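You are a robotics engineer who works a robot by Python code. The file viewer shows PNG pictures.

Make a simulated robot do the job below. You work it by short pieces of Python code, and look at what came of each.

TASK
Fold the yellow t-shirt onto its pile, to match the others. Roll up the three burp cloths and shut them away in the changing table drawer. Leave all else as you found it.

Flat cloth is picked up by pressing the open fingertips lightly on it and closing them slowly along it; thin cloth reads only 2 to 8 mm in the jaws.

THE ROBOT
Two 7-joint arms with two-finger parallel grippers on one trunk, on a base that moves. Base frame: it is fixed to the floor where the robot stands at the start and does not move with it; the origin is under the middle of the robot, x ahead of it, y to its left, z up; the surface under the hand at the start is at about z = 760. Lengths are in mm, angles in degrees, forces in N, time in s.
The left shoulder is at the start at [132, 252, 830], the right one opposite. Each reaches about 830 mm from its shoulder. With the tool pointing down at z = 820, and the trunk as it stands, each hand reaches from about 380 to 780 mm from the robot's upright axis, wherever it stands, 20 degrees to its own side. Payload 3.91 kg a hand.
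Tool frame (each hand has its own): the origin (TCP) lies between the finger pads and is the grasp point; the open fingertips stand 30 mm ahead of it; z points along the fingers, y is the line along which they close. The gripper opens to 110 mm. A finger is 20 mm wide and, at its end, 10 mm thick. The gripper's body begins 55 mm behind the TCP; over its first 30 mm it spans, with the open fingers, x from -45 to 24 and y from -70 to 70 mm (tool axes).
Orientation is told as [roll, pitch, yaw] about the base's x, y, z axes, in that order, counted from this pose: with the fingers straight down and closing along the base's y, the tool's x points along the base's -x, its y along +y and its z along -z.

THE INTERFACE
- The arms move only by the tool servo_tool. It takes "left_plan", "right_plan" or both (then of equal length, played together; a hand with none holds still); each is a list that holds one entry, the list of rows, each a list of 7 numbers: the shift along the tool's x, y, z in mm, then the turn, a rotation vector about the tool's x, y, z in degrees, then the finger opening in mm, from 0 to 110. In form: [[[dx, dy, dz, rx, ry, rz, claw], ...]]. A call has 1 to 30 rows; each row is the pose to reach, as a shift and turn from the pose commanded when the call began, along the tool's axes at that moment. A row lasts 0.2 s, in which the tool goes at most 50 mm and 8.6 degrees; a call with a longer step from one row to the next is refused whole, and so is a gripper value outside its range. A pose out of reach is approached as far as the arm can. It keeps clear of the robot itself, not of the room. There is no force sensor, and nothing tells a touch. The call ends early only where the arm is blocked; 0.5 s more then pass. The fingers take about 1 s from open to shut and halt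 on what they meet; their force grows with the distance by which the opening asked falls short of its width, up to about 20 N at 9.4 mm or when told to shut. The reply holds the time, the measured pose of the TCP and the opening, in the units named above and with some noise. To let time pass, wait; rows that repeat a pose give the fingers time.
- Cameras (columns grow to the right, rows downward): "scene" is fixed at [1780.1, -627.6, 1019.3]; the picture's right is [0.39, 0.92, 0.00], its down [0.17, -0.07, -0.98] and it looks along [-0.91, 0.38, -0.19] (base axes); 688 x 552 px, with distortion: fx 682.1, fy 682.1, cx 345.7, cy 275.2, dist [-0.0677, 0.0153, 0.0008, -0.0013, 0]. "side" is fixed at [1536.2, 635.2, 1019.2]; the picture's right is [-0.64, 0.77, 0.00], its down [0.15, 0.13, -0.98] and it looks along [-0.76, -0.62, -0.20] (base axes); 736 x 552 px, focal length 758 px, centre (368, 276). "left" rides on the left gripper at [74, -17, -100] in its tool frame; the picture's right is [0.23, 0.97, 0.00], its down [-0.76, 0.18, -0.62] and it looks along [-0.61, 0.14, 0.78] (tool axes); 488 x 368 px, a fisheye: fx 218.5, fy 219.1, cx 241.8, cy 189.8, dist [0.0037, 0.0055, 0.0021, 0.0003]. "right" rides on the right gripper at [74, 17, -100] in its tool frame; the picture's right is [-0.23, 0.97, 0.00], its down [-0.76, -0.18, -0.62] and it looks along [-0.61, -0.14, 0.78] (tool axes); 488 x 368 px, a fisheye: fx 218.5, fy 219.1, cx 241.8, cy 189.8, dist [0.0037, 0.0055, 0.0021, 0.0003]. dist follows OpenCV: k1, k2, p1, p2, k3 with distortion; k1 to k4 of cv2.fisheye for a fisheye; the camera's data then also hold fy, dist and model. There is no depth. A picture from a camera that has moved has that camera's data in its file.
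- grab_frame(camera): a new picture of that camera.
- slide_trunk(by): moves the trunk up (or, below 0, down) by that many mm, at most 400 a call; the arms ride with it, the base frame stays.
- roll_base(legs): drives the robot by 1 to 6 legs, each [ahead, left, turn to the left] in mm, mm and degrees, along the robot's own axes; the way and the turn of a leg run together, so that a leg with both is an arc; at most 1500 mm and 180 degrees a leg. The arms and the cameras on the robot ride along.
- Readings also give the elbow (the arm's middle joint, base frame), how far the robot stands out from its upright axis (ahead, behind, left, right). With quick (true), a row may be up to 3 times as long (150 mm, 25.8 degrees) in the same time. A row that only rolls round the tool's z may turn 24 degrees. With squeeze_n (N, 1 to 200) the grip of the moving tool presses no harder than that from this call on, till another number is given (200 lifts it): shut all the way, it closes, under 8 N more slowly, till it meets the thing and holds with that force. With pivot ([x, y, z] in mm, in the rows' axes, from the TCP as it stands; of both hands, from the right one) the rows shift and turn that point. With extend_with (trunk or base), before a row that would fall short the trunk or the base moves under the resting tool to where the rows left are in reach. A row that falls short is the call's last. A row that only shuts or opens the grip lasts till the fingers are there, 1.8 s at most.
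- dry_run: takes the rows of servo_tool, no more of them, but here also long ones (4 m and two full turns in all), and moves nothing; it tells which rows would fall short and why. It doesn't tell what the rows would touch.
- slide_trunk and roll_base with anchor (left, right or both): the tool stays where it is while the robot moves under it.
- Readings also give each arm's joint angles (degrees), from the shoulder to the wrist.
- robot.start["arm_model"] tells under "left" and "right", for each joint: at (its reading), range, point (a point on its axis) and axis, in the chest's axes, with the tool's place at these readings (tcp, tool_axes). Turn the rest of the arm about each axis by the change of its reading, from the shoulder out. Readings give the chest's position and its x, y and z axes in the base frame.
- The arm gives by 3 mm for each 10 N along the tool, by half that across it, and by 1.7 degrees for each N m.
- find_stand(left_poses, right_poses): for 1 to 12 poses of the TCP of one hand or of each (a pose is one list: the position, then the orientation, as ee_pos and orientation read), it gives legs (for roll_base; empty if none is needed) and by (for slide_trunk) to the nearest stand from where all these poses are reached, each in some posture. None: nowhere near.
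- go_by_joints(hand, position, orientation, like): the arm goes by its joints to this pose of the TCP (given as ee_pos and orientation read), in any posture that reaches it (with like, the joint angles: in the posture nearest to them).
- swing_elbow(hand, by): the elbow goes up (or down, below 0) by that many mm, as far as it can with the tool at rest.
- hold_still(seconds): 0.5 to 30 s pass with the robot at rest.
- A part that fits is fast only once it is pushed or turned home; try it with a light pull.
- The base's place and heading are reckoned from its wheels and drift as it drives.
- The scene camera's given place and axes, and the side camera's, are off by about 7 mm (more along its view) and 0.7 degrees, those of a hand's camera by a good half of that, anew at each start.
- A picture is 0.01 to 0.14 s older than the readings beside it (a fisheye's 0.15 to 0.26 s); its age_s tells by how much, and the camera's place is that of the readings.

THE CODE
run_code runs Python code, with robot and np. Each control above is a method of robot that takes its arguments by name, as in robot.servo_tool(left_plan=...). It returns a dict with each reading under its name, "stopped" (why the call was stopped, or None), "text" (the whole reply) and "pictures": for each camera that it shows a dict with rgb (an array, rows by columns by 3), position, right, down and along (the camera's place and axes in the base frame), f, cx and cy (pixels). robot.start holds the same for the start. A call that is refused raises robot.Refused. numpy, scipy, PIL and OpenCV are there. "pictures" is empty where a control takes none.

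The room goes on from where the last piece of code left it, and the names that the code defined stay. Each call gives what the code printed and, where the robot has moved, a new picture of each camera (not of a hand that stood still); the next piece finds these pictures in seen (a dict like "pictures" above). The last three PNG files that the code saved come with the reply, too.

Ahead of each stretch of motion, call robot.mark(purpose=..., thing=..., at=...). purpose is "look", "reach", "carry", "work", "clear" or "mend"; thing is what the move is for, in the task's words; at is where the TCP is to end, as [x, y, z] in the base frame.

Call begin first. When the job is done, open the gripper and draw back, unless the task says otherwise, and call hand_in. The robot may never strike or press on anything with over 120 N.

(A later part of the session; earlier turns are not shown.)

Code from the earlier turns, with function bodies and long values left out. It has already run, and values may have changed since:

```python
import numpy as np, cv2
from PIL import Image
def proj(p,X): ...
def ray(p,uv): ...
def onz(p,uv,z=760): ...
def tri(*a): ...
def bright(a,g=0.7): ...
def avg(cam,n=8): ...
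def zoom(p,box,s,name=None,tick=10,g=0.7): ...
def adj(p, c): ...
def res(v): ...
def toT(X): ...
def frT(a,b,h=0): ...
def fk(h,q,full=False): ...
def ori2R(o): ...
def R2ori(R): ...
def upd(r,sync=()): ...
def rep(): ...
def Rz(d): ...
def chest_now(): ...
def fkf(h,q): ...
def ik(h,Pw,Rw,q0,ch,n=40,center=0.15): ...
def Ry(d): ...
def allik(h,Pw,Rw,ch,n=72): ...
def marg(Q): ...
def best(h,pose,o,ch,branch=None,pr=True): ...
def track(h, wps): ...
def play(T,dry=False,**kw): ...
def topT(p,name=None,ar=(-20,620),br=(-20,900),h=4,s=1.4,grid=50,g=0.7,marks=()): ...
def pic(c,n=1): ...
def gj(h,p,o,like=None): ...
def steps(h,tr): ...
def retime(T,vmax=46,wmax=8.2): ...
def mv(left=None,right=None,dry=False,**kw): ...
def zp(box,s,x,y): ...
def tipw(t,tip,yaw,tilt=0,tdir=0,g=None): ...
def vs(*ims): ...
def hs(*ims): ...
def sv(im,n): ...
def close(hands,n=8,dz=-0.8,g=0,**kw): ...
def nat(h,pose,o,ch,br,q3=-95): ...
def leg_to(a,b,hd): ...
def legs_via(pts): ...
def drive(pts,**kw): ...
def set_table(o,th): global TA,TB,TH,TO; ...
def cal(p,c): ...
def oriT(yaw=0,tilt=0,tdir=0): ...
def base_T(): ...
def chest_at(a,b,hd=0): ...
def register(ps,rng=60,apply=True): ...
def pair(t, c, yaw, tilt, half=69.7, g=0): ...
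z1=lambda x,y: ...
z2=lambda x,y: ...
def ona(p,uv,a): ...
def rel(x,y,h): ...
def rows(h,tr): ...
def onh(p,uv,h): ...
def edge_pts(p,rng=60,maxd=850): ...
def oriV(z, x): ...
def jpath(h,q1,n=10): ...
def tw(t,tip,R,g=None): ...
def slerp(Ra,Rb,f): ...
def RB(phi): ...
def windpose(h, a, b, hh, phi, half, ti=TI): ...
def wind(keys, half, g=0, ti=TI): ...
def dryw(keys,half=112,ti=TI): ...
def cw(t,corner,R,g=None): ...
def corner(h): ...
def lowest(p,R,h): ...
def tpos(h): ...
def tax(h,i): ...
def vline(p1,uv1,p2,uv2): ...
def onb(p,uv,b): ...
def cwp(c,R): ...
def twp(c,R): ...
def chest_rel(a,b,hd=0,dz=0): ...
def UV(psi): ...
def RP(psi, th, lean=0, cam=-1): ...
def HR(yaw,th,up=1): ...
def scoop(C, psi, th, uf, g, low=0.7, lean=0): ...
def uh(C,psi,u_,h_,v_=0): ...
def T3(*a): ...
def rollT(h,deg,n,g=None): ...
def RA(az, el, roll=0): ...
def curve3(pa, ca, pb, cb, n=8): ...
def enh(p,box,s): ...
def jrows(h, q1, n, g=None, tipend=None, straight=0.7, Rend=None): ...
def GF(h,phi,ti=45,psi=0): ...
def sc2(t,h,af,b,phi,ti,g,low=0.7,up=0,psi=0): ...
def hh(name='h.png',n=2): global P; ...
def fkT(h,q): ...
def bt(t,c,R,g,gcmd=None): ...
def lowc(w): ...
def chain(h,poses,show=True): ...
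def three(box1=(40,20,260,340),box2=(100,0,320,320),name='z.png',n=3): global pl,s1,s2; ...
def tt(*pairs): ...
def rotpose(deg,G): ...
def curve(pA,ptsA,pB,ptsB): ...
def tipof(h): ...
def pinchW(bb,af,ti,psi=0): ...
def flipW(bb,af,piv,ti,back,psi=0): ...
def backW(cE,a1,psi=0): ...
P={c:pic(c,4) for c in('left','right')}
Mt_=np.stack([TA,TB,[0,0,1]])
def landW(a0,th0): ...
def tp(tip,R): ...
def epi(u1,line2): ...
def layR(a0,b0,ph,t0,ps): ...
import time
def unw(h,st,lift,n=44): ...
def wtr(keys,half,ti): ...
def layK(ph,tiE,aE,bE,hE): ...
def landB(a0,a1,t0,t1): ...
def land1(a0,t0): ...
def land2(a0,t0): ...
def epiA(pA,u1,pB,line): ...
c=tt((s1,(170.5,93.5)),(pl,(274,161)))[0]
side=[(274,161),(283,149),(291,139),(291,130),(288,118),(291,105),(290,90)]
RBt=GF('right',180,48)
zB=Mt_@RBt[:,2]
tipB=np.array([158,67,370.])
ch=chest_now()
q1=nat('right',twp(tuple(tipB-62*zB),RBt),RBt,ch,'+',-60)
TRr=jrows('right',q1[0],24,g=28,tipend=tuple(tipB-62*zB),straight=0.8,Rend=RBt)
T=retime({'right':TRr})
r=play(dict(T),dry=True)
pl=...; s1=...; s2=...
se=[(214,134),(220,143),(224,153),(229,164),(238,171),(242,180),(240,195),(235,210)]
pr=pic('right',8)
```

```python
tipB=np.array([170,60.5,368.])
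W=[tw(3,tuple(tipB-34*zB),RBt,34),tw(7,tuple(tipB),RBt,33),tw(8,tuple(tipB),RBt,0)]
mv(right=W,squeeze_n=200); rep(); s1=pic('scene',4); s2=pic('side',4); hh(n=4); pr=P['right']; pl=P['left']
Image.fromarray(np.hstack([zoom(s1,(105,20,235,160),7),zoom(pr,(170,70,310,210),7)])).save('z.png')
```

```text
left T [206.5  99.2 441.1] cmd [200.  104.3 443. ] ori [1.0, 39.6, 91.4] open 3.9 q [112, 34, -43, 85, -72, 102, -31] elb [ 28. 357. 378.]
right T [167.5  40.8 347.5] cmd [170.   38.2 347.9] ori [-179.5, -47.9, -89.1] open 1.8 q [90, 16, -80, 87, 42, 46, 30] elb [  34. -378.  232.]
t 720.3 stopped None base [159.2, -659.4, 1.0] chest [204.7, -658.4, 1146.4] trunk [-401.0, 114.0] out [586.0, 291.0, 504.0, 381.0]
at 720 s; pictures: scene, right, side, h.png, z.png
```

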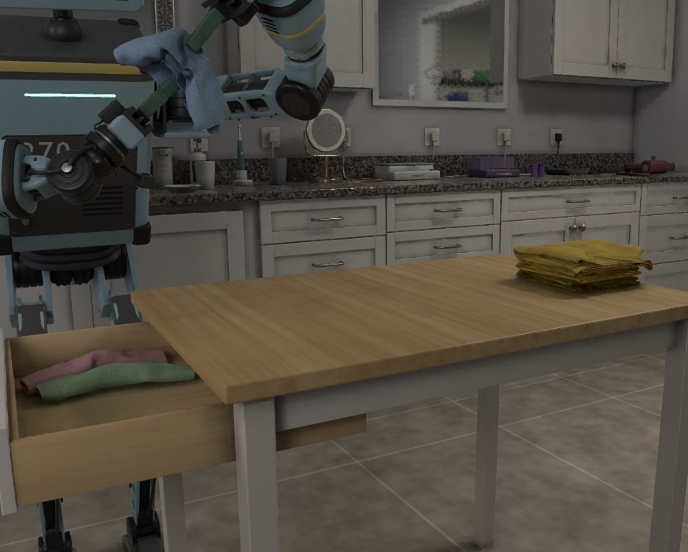

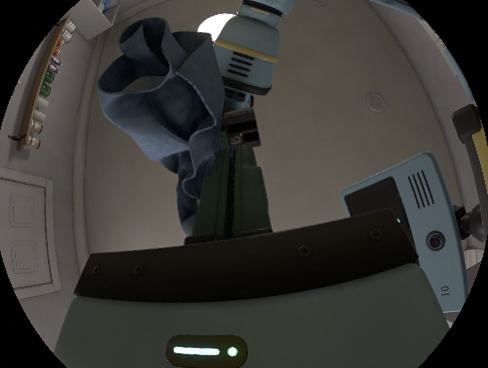

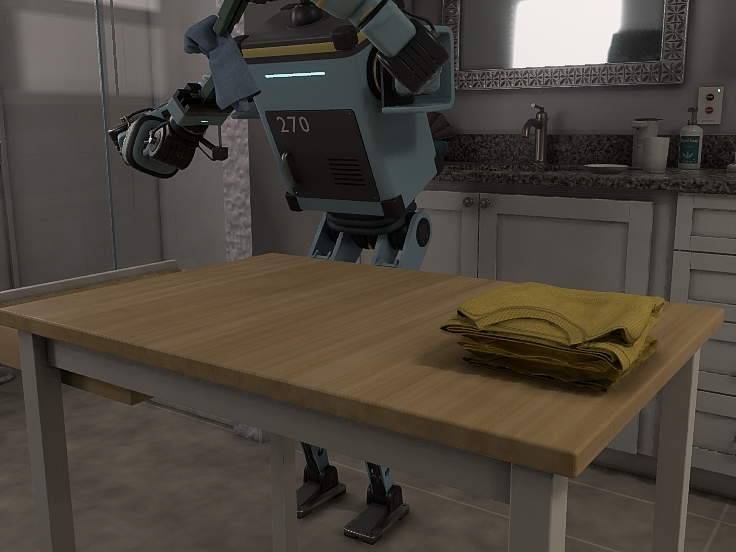

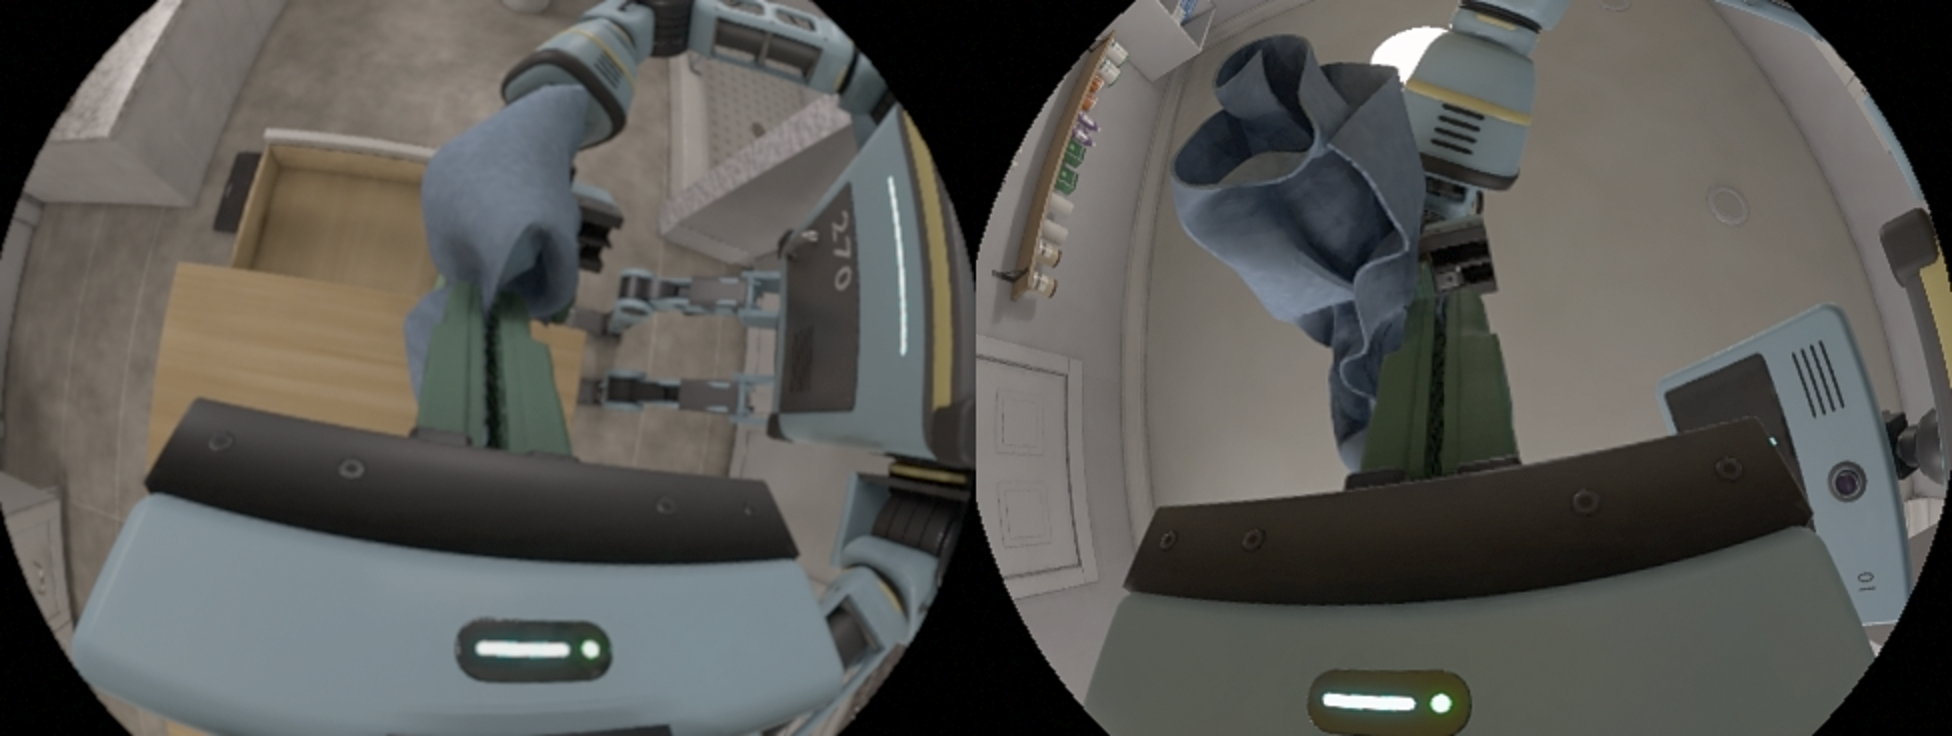

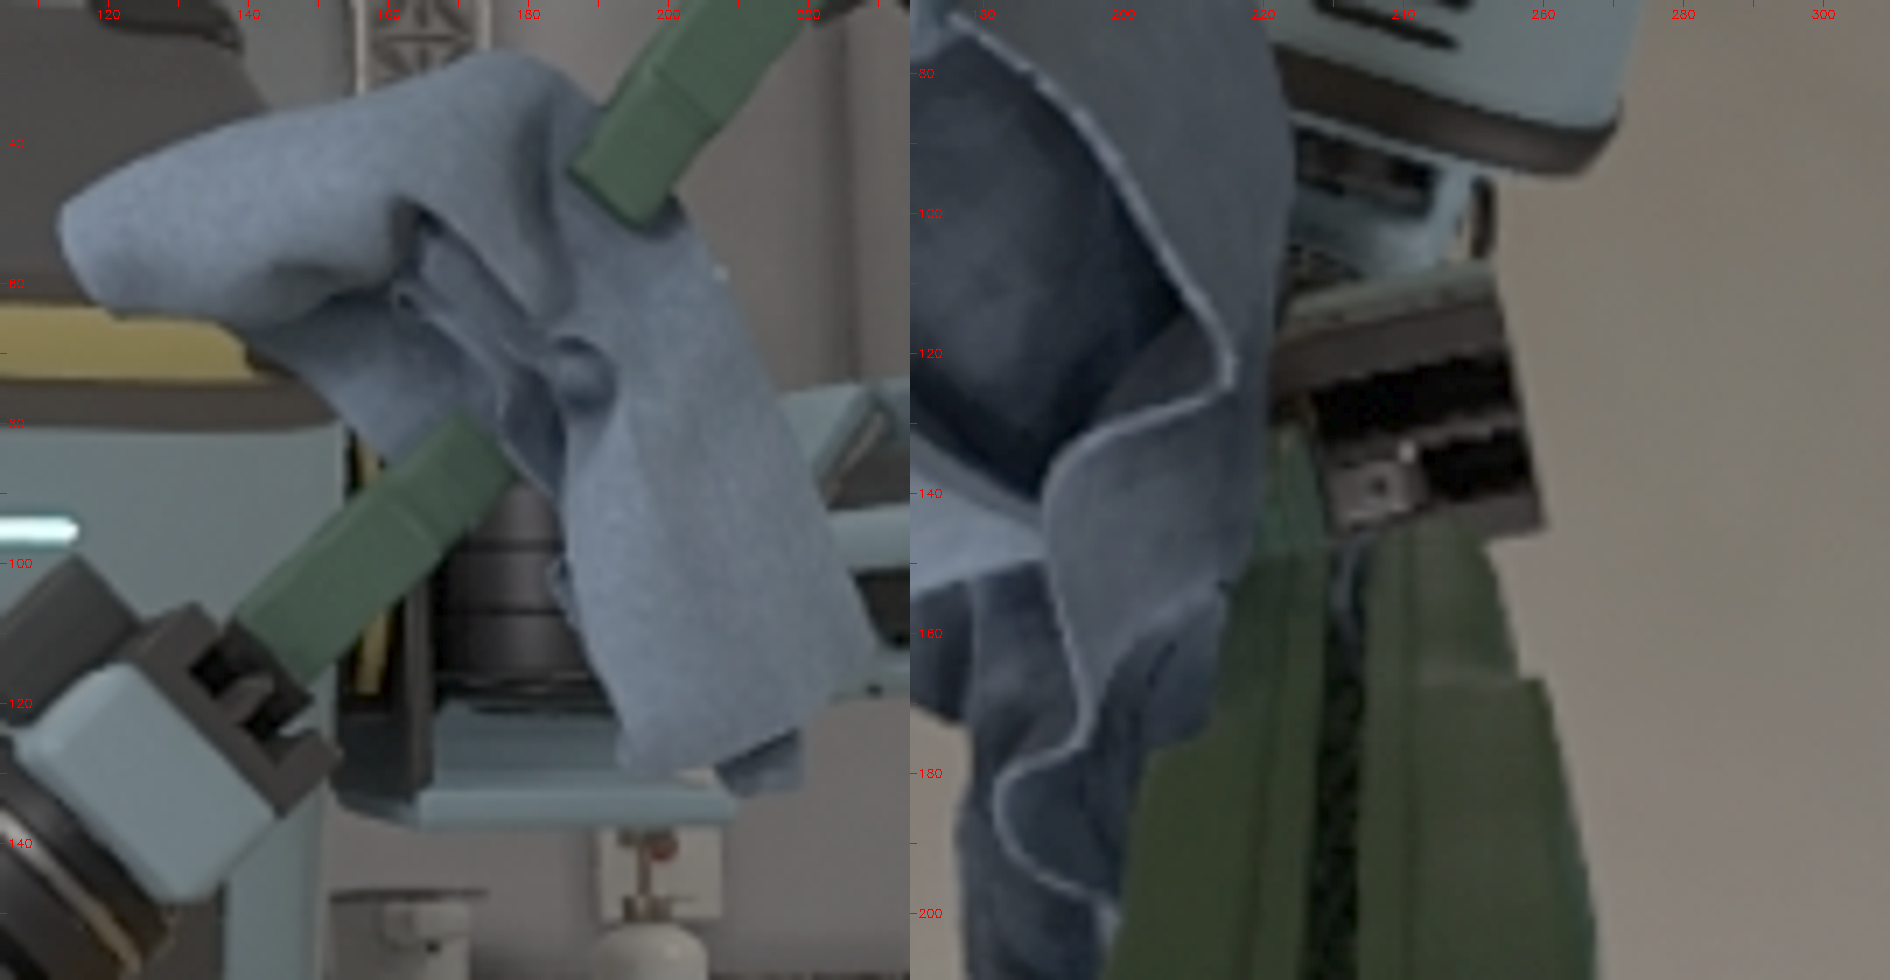

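```python
def RD(az,el): return RA(az,el,180)
Rh=GF('right',-20,25)
WR=[tw(5,(150,12,374),RD(88,20),0),tw(11,(138,-15,410),RD(80,-14),0),tw(17,(155,-30,452),RD(68,-46),0),tw(21,(165,-34,456),RD(64,-52),0)]
WL=[tw(5,(203,98,410),GF('left',0,44),0),tw(11,(205,96,388),GF('left',0,54),0),tw(17,(200,70,362),GF('left',0,66),0),tw(18,(200,69,360),GF('left',0,67),26),tw(21,(200,112,368),GF('left',0,70),30)]
T=retime({'left':track('left',WL),'right':track('right',WR)})
print([int(np.linalg.norm((a[0]+30*a[1][:,2])-(b[0]+30*b[1][:,2]))) for a,b in zip(T['left'],T['right'])])
r=play(dict(T),dry=True)
if 'every row' in r['text']:
    robot.mark(purpose='mend',thing='blue burp cloth',at=frT(*WR[-1][1]).tolist())
    play(T); rep(); time.sleep(1.0)
    s1=pic('scene',4); s2=pic('side',4); hh(n=3)
    Image.fromarray(np.hstack([zoom(s1,(30,0,250,250),4),zoom(s2,(100,0,320,250),4)])).save('z.png')
```

```text
[69, 77, 88, 99, 107, 111, 115, 119, 123, 128, 131, 133, 134, 135, 137, 139, 141, 143, 150, 164, 174]
left rows 21 max step 20.2 mm 2.3 deg
right rows 21 max step 14.5 mm 6.6 deg
right hand would fall short: row 20, 21 (row 20: joint 1, 7 at its end (1 is at the shoulder); short by 3.0 mm and 4.0 degrees; another posture of the arm reaches the last pose; with extend_with the robot looks for a place from which the rows are in reach)
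at 720 s; pictures: scene, side
```

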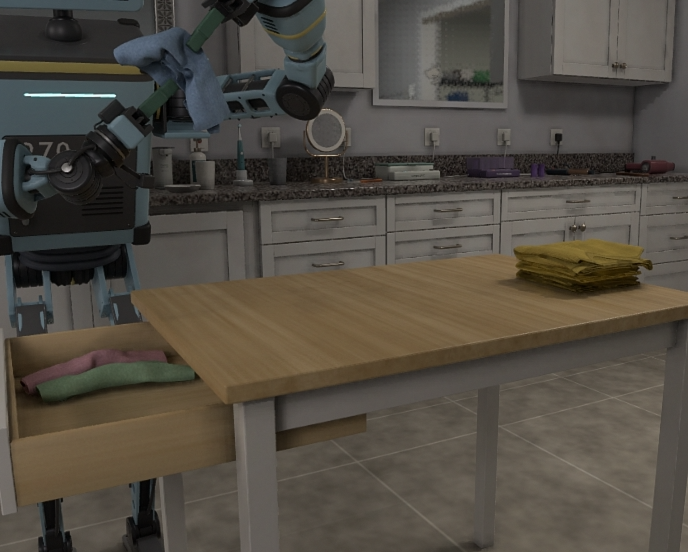

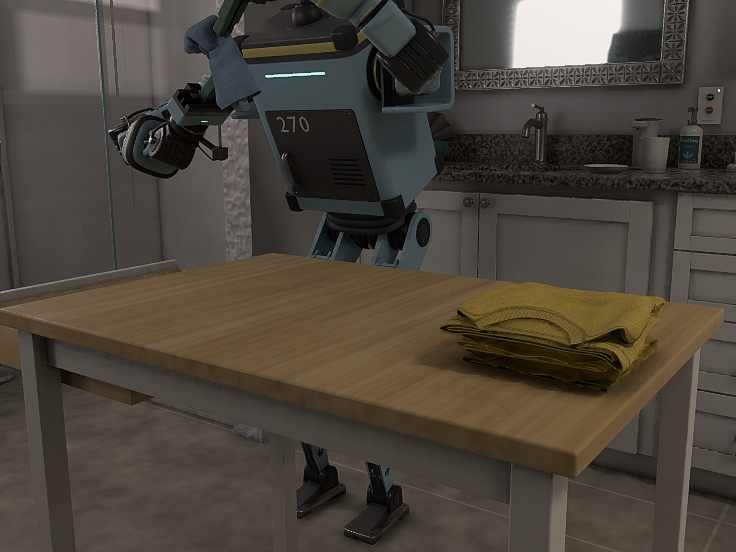

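```python
WR=[tw(5,(150,12,374),RA(88,20,180),0),tw(11,(138,-15,410),RA(80,-12,172),0),tw(17,(155,-30,450),RA(70,-38,150),0),tw(22,(170,-34,452),RA(64,-48,122),0)]
WL=[tw(5,(203,98,410),GF('left',0,44),0),tw(11,(205,98,388),GF('left',0,54),0),tw(17,(200,72,360),GF('left',0,66),0),tw(18,(200,71,358),GF('left',0,67),26),tw(22,(200,116,366),GF('left',0,72),30)]
T=retime({'left':track('left',WL),'right':track('right',WR)})
r=play(dict(T),dry=True)
if 'every row' in r['text']:
    robot.mark(purpose='mend',thing='blue burp cloth',at=frT(*WR[-1][1]).tolist())
    play(T); rep(); time.sleep(1.0)
    s1=pic('scene',4); s2=pic('side',4); hh(n=3)
    Image.fromarray(np.hstack([zoom(s1,(30,0,250,250),4),zoom(s2,(100,0,320,250),4)])).save('z.png')
```

```text
left rows 22 max step 15.7 mm 2.3 deg
right rows 22 max step 14.5 mm 6.1 deg
every row is in reach
left T [205.2 141.1 374.5] cmd [200.  144.5 375.3] ori [2.7, 71.5, 93.5] open 29.9 q [83, 43, -26, 92, -58, 82, -46] elb [-35. 407. 262.]
right T [158.4 -50.8 475.6] cmd [161.2 -52.  474.3] ori [-37.8, -20.6, 130.5] open 1.9 q [160, 27, -102, 100, -56, 50, 128] elb [ -31. -443.  584.]
t 725.3 stopped None base [159.1, -659.5, 1.0] chest [205.2, -657.9, 1146.8] trunk [-401.0, 114.0] out [584.0, 290.0, 550.0, 447.0]
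at 729 s; pictures: scene, right, left, side, h.png, z.png
```

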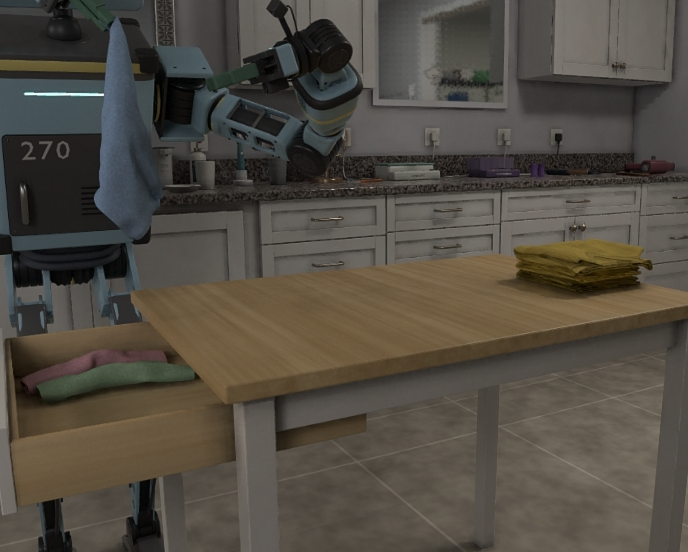

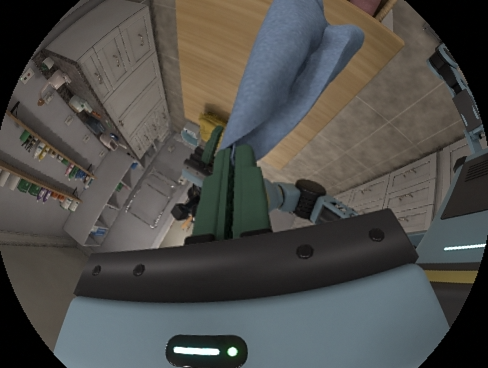

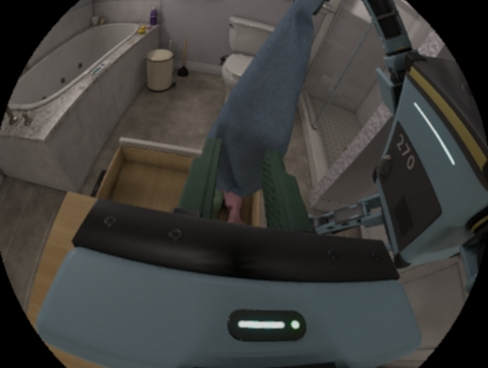

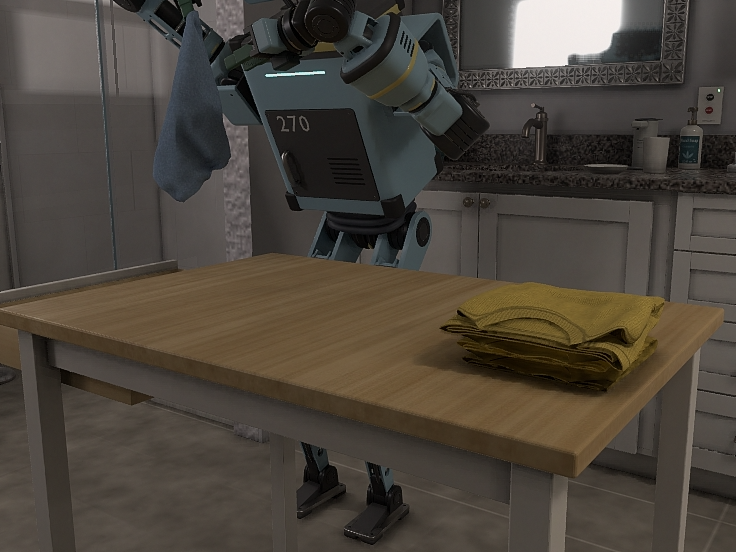

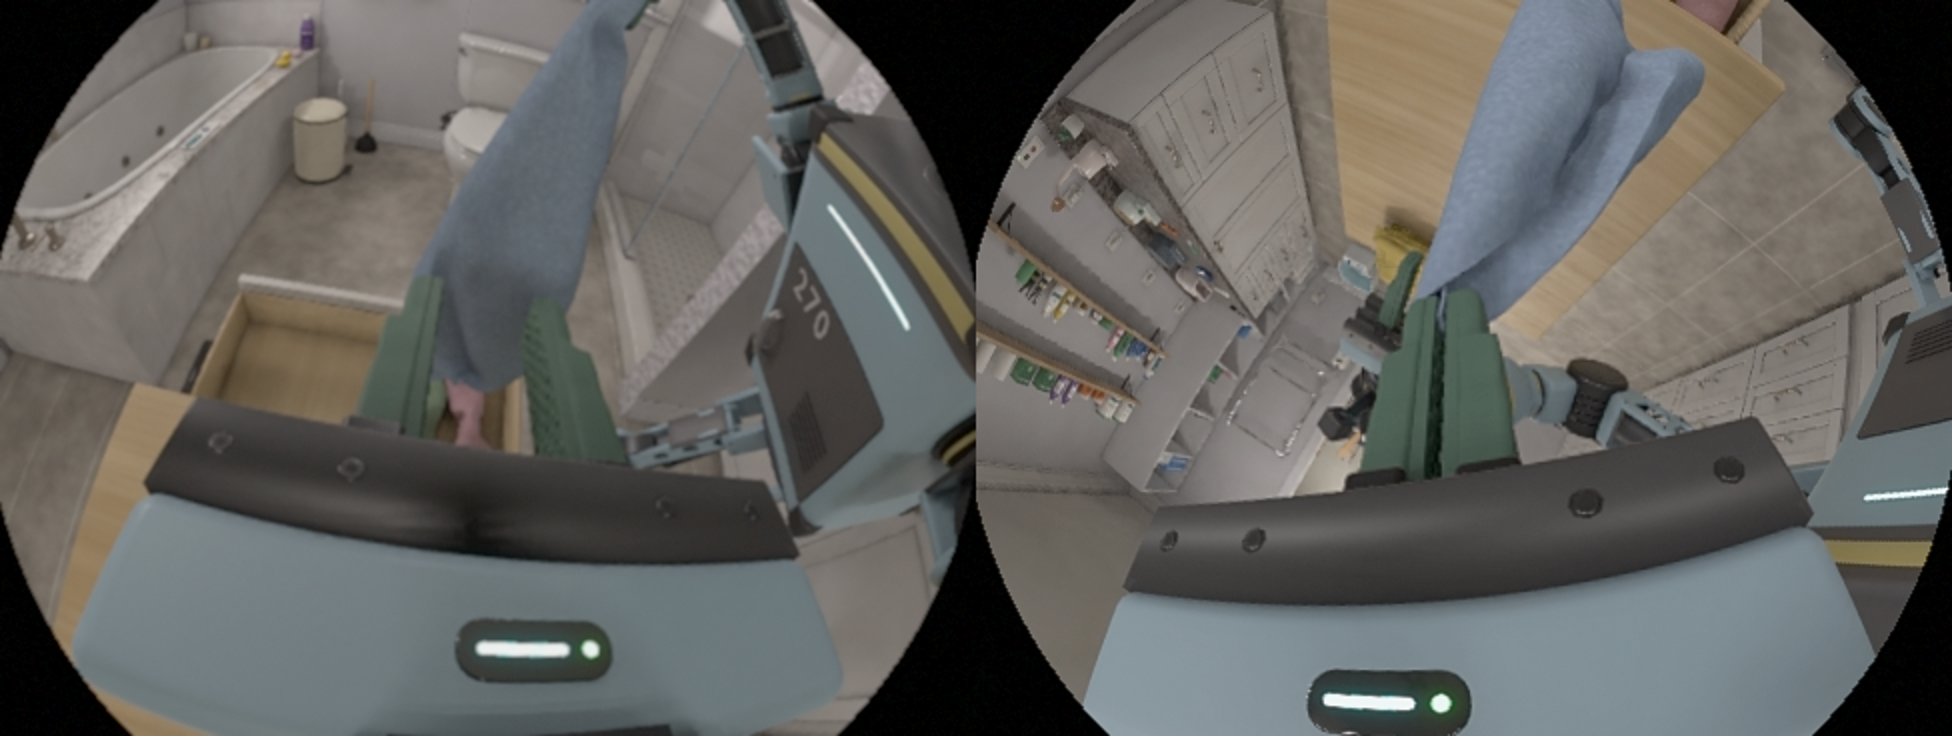

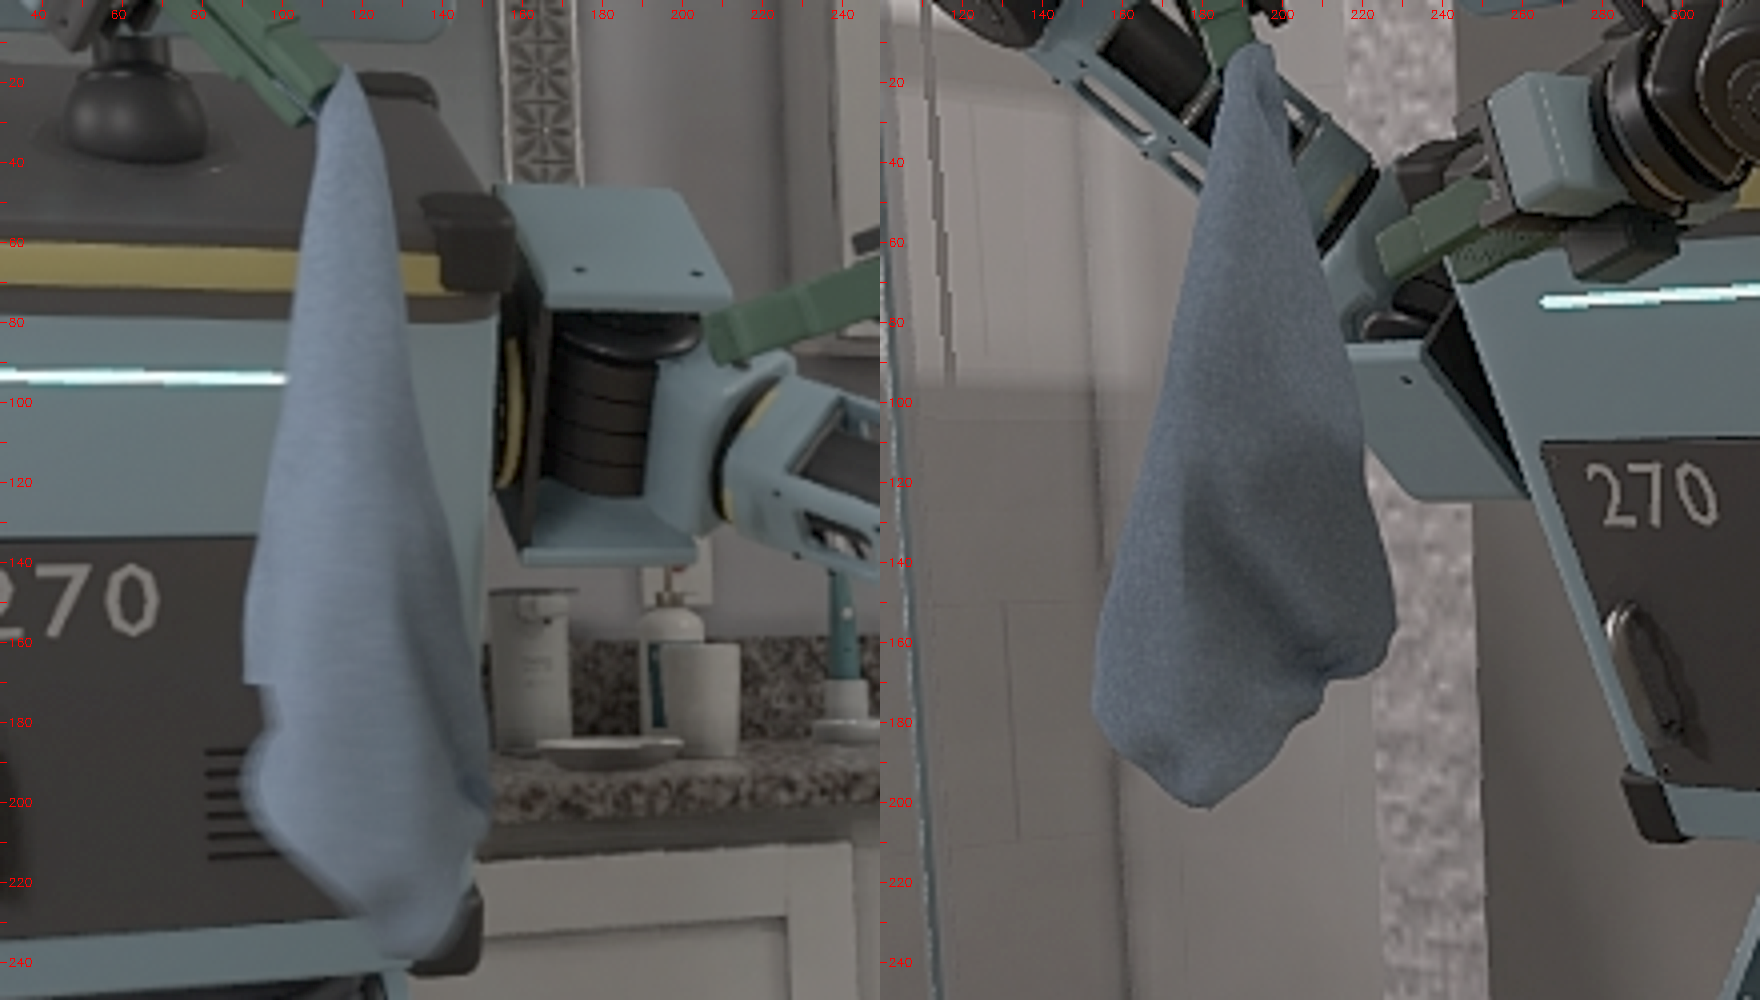

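```python
WR=[tw(8,(185,-38,453),RA(58,-54,62),0),tw(17,(200,-40,455),RA(54,-58,4),0)]
WL=[tw(8,(180,130,300),RA(-78,2),30),tw(17,(160,115,225),RA(-62,24),30)]
r=mv(left=WL,right=WR,dry=True)
if 'every row' in r['text']:
    robot.mark(purpose='mend',thing='blue burp cloth',at=frT(*WL[-1][1]).tolist())
    mv(left=WL,right=WR); rep()
```

```text
left rows 17 max step 12.6 mm 3.5 deg
right rows 17 max step 2.1 mm 7.5 deg
every row is in reach
left T [149.5 137.1 212.1] cmd [147.1 139.2 212.8] ori [179.0, 66.6, -62.1] open 29.9 q [26, 23, 0, 110, -50, 51, -85] elb [-231.  320.   71.]
right T [187.9 -51.5 480.4] cmd [190.7 -52.9 480.4] ori [-2.1, 32.2, -129.5] open 1.9 q [148, 20, -85, 88, -71, 75, 22] elb [  13. -401.  546.]
t 735.7 stopped None base [159.2, -659.4, 1.0] chest [205.0, -657.4, 1146.8] trunk [-401.0, 114.0] out [552.0, 291.0, 447.0, 405.0]
at 736 s; pictures: scene, right, left, side
```

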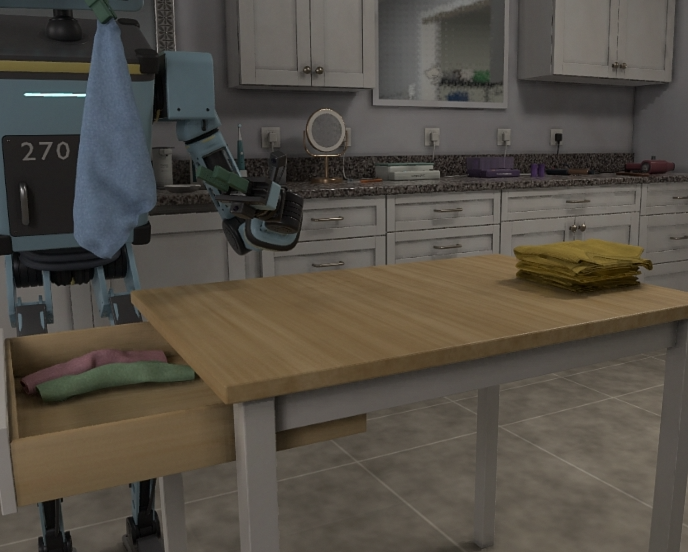

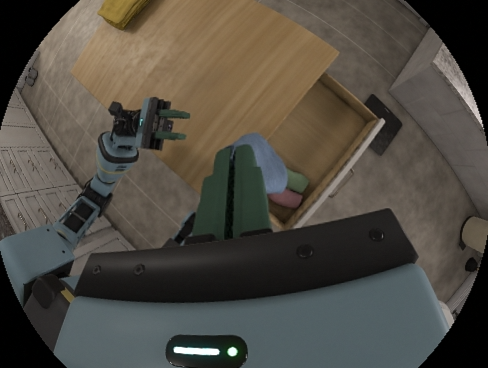

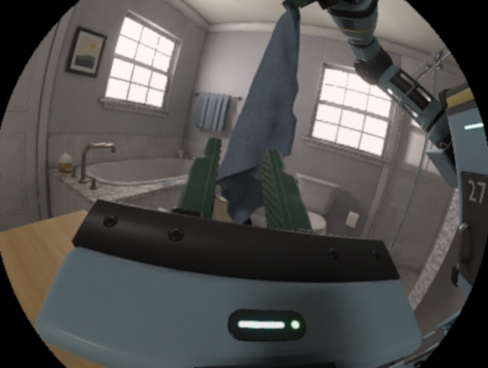

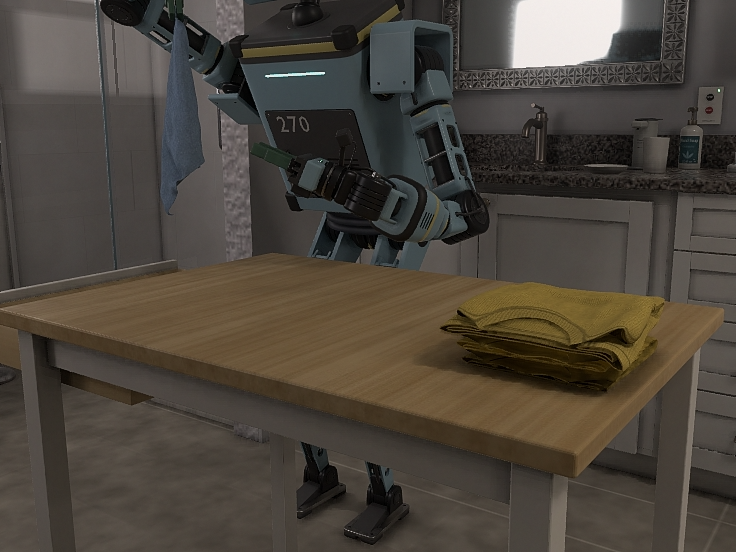

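```python
s1=pic('scene',3); s2=pic('side',3); hh(n=3); pl=P['left']; pr=P['right']
Image.fromarray(np.hstack([zoom(s1,(50,10,200,270),4),zoom(s2,(110,0,260,260),4),zoom(pl,(160,0,330,260),4)])).save('z.png')
```

```text
at 739 s; pictures: h.png, z.png
```

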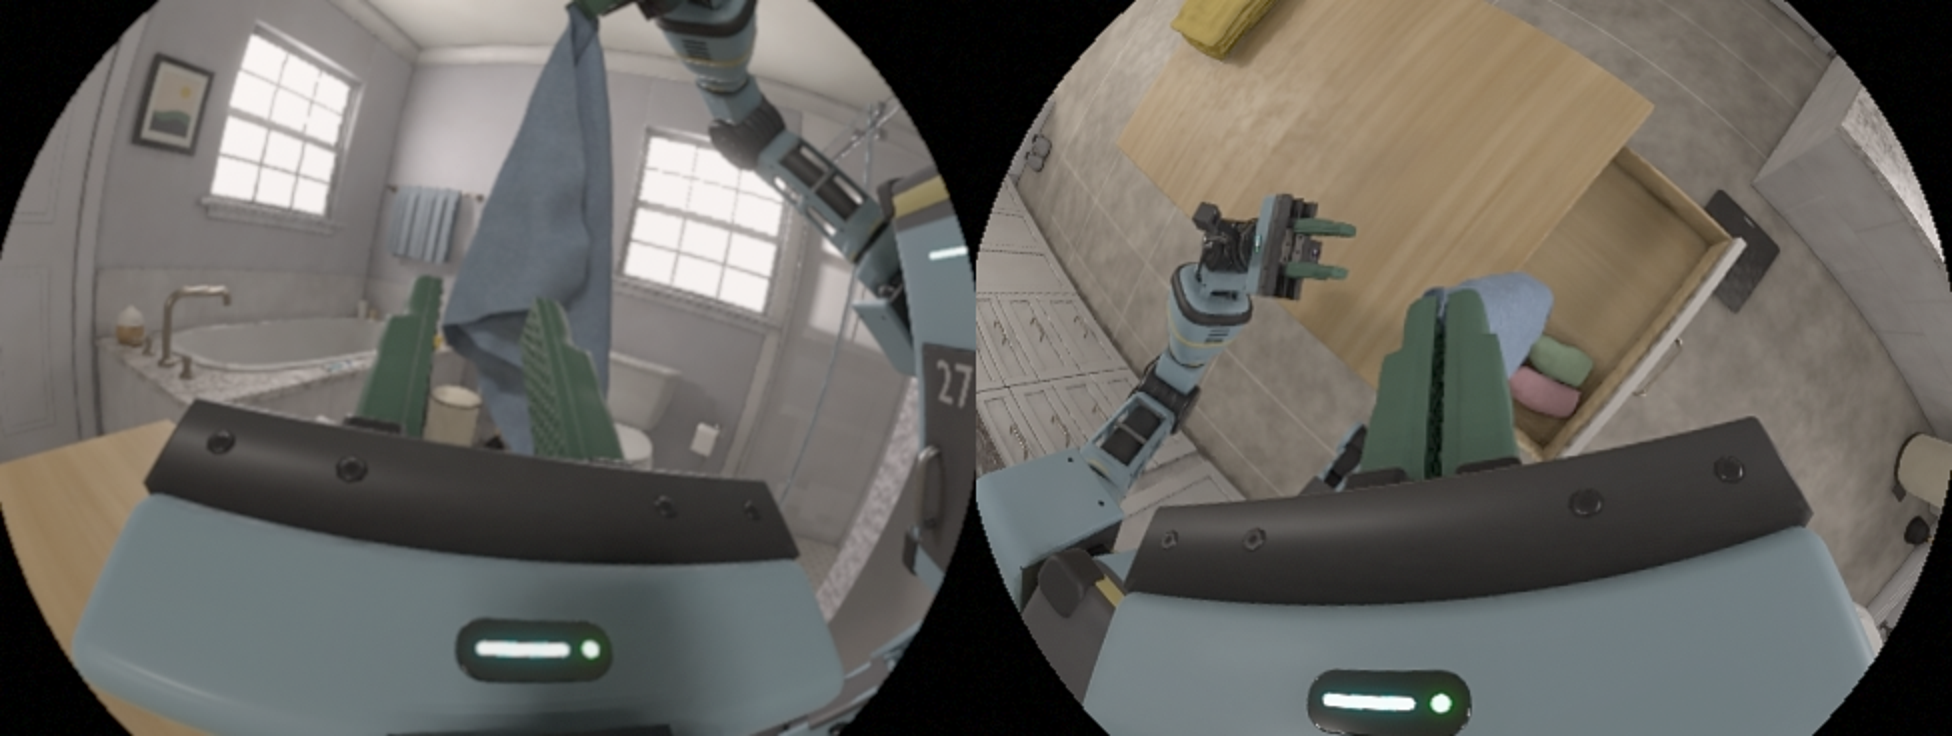

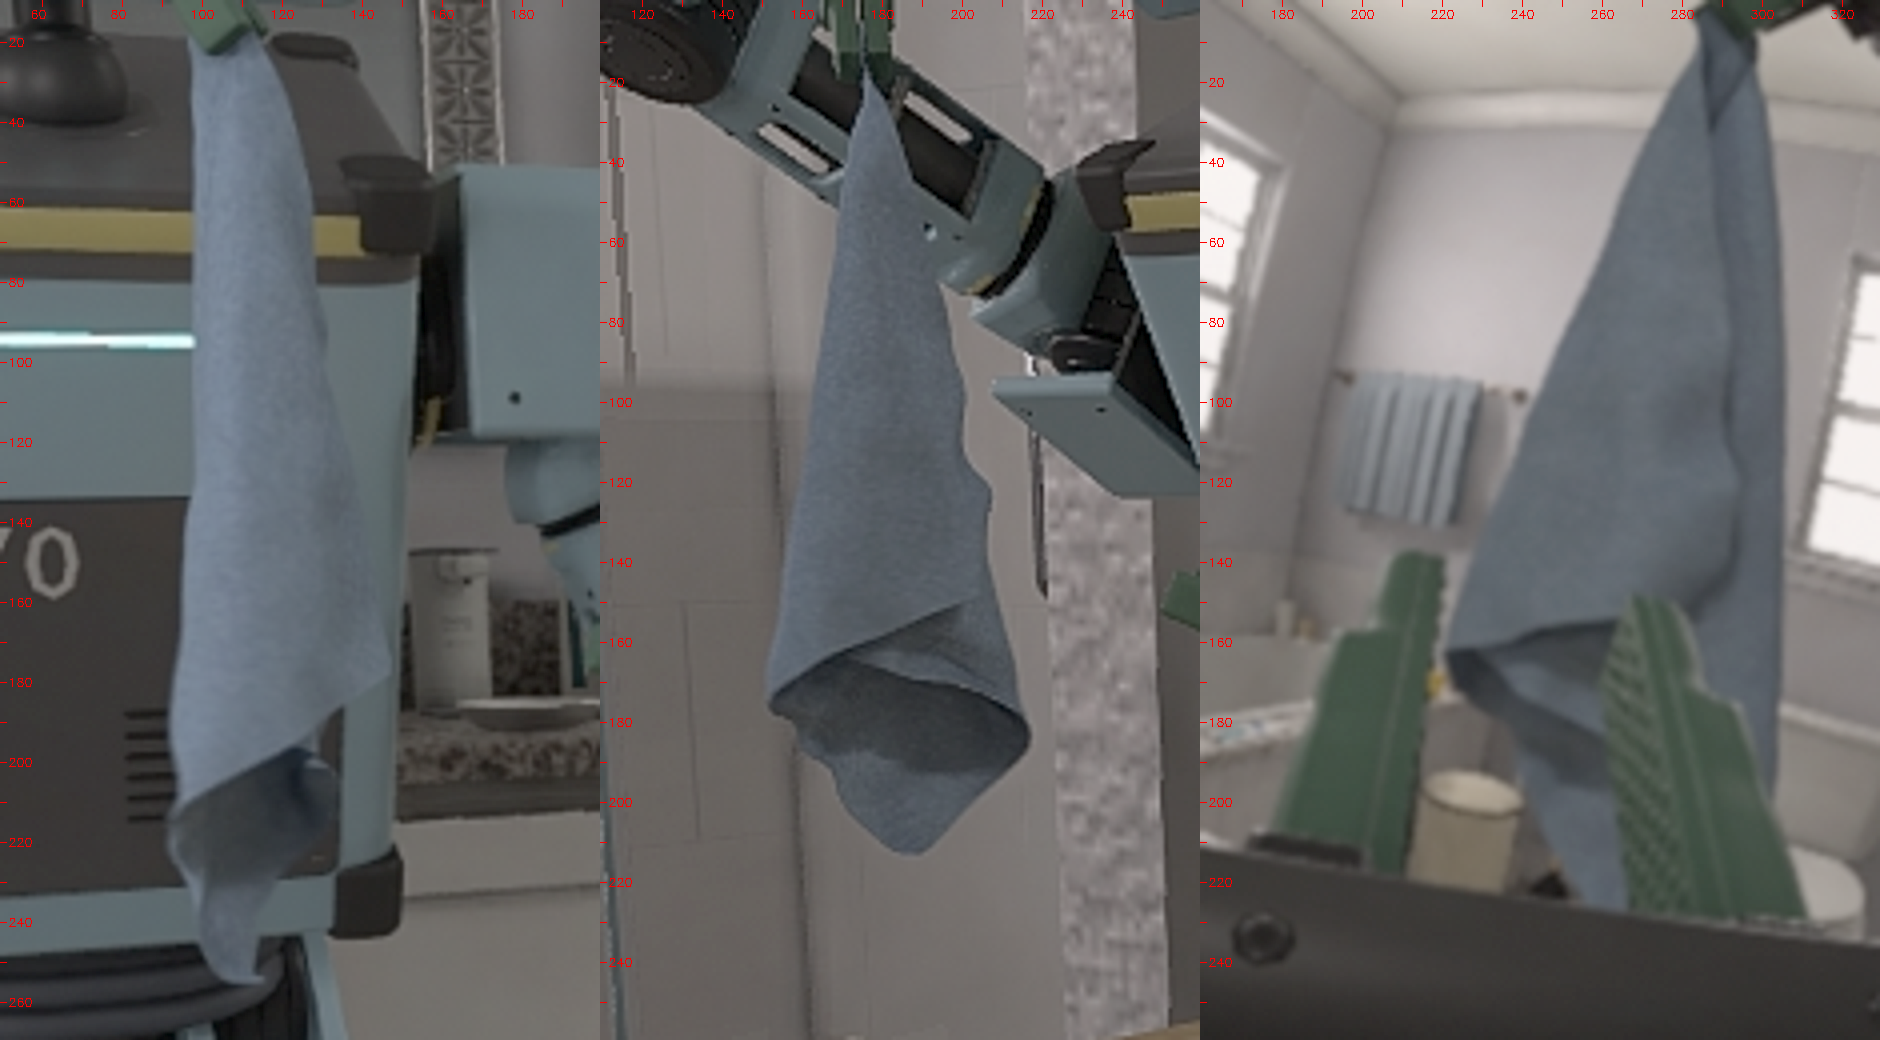

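```python
time.sleep(3)
```

```text
at 739 s; pictures: none, as the robot has not moved
```

```python
s1=pic('scene',3); s2=pic('side',3); pl=pic('left',3); pr=pic('right',3)
Image.fromarray(np.hstack([zoom(s1,(60,10,190,270),4),zoom(s2,(120,0,250,260),4),zoom(pl,(190,0,330,260),4)])).save('z.png')
Image.fromarray(np.hstack([zoom(s1,(85,130,165,220),8),zoom(s2,(150,100,230,190),8),zoom(pl,(230,90,310,180),8)])).save('y.png')
```

```text
at 742 s; pictures: z.png, y.png
```

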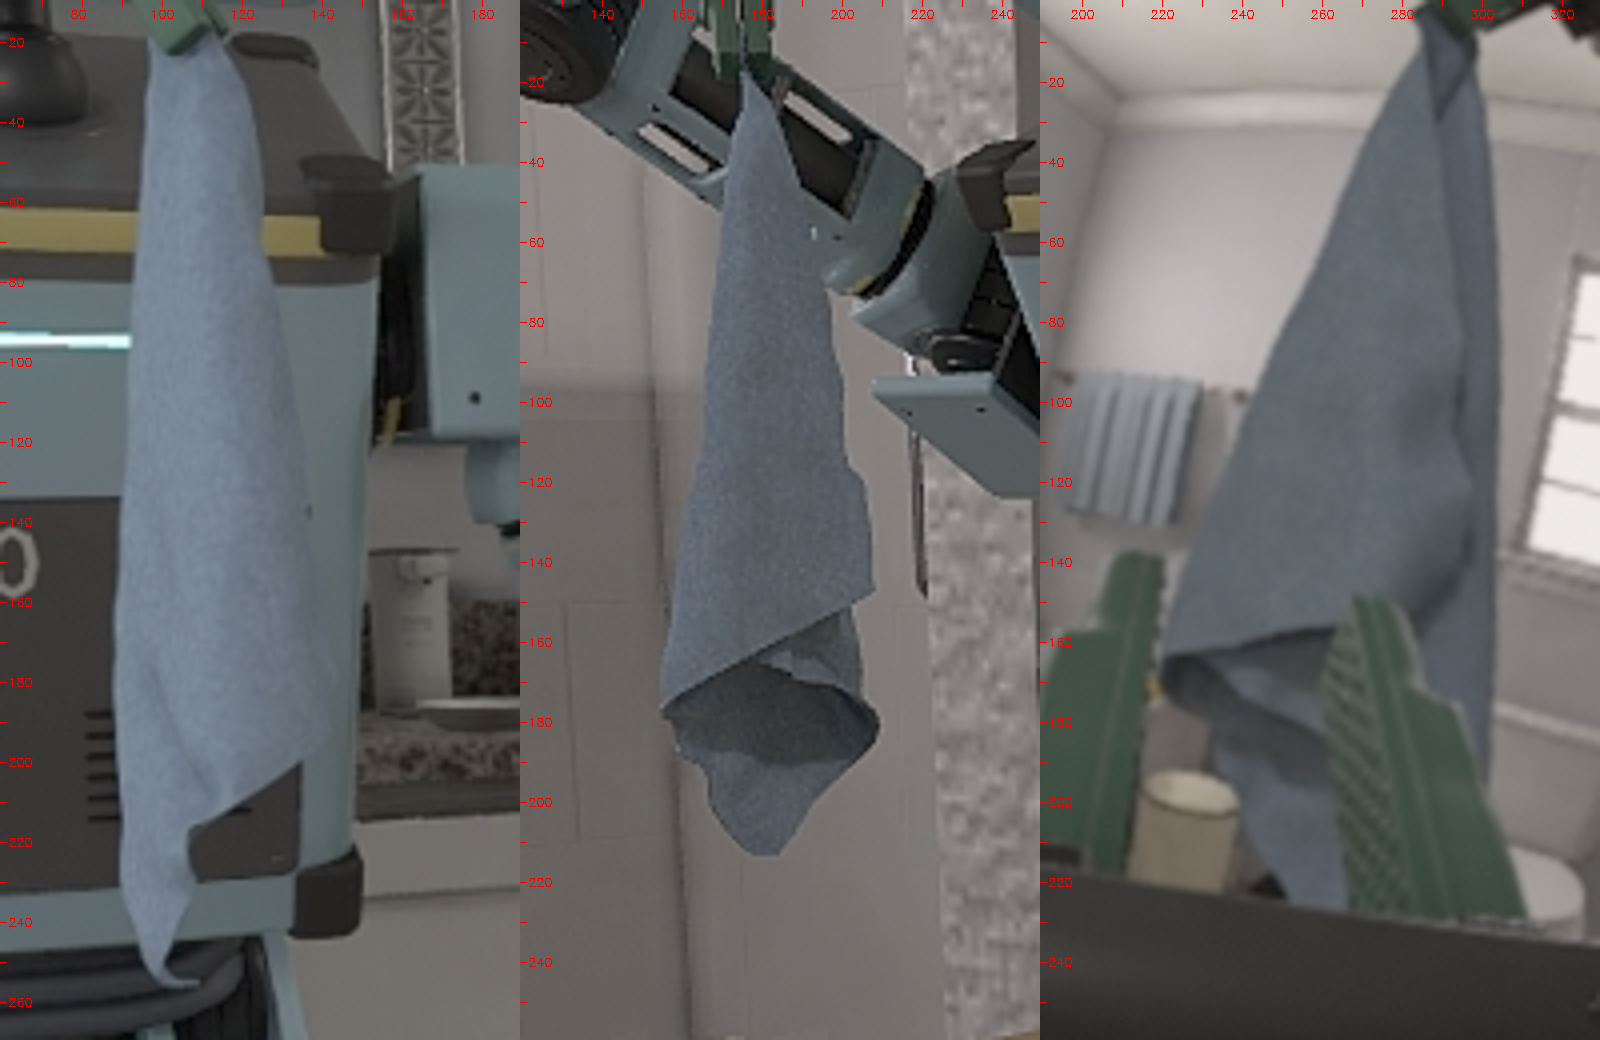

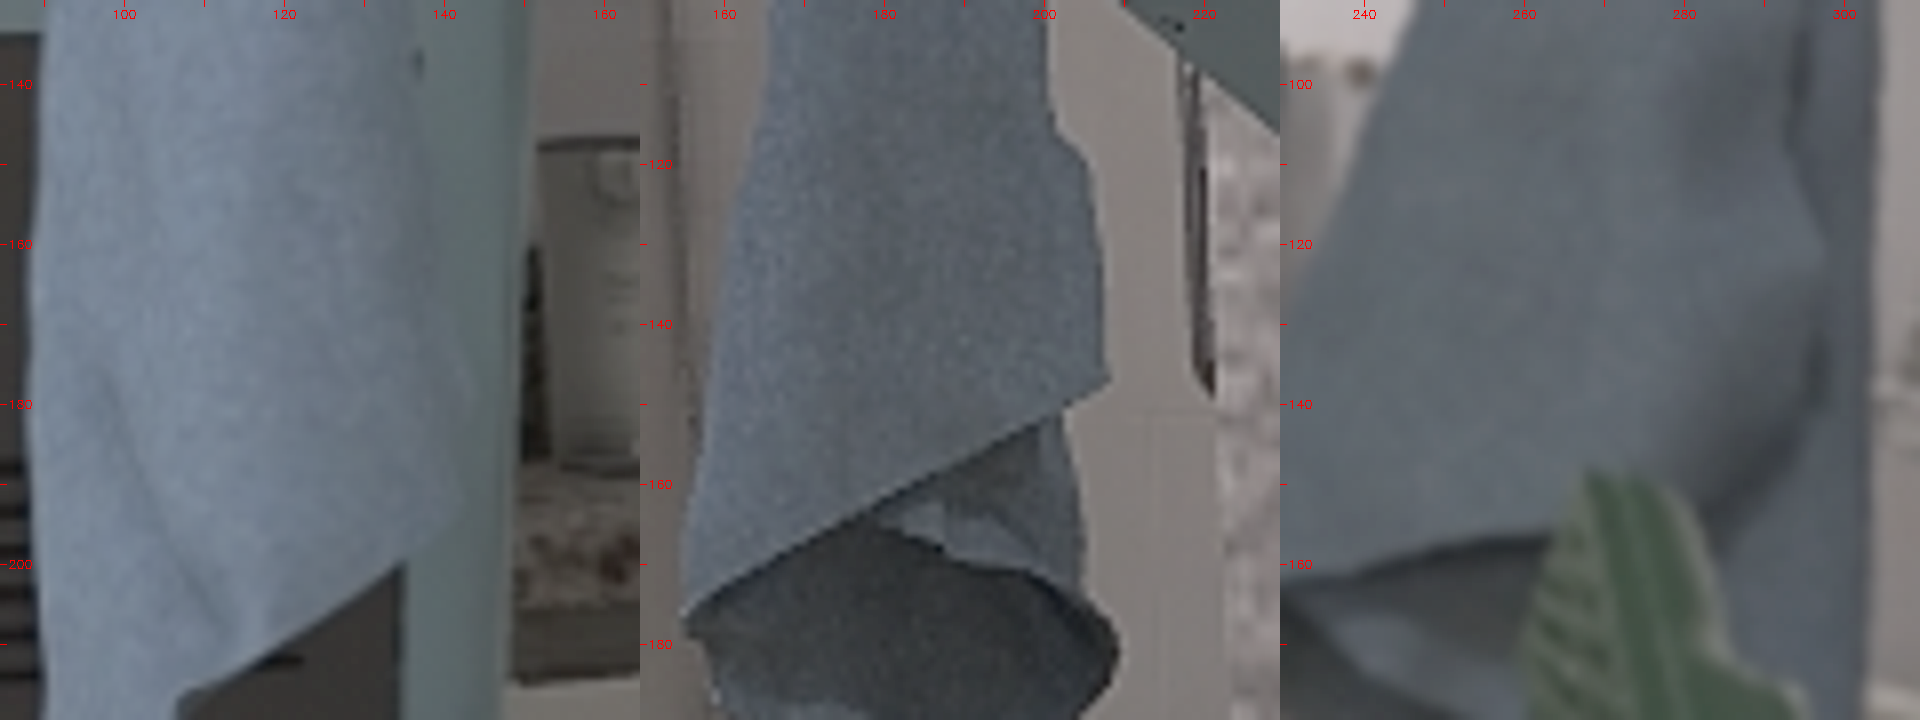

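```python
def look3(n=3):
    global s1,s2,pl,pr
    s1=pic('scene',n); s2=pic('side',n); pl=pic('left',n); pr=pic('right',n)
look3()
Image.fromarray(np.hstack([zoom(s1,(85,130,165,220),8),zoom(s2,(150,100,230,190),8),zoom(pl,(230,90,310,180),8)])).save('y.png')
```

```text
at 742 s; pictures: y.png
```

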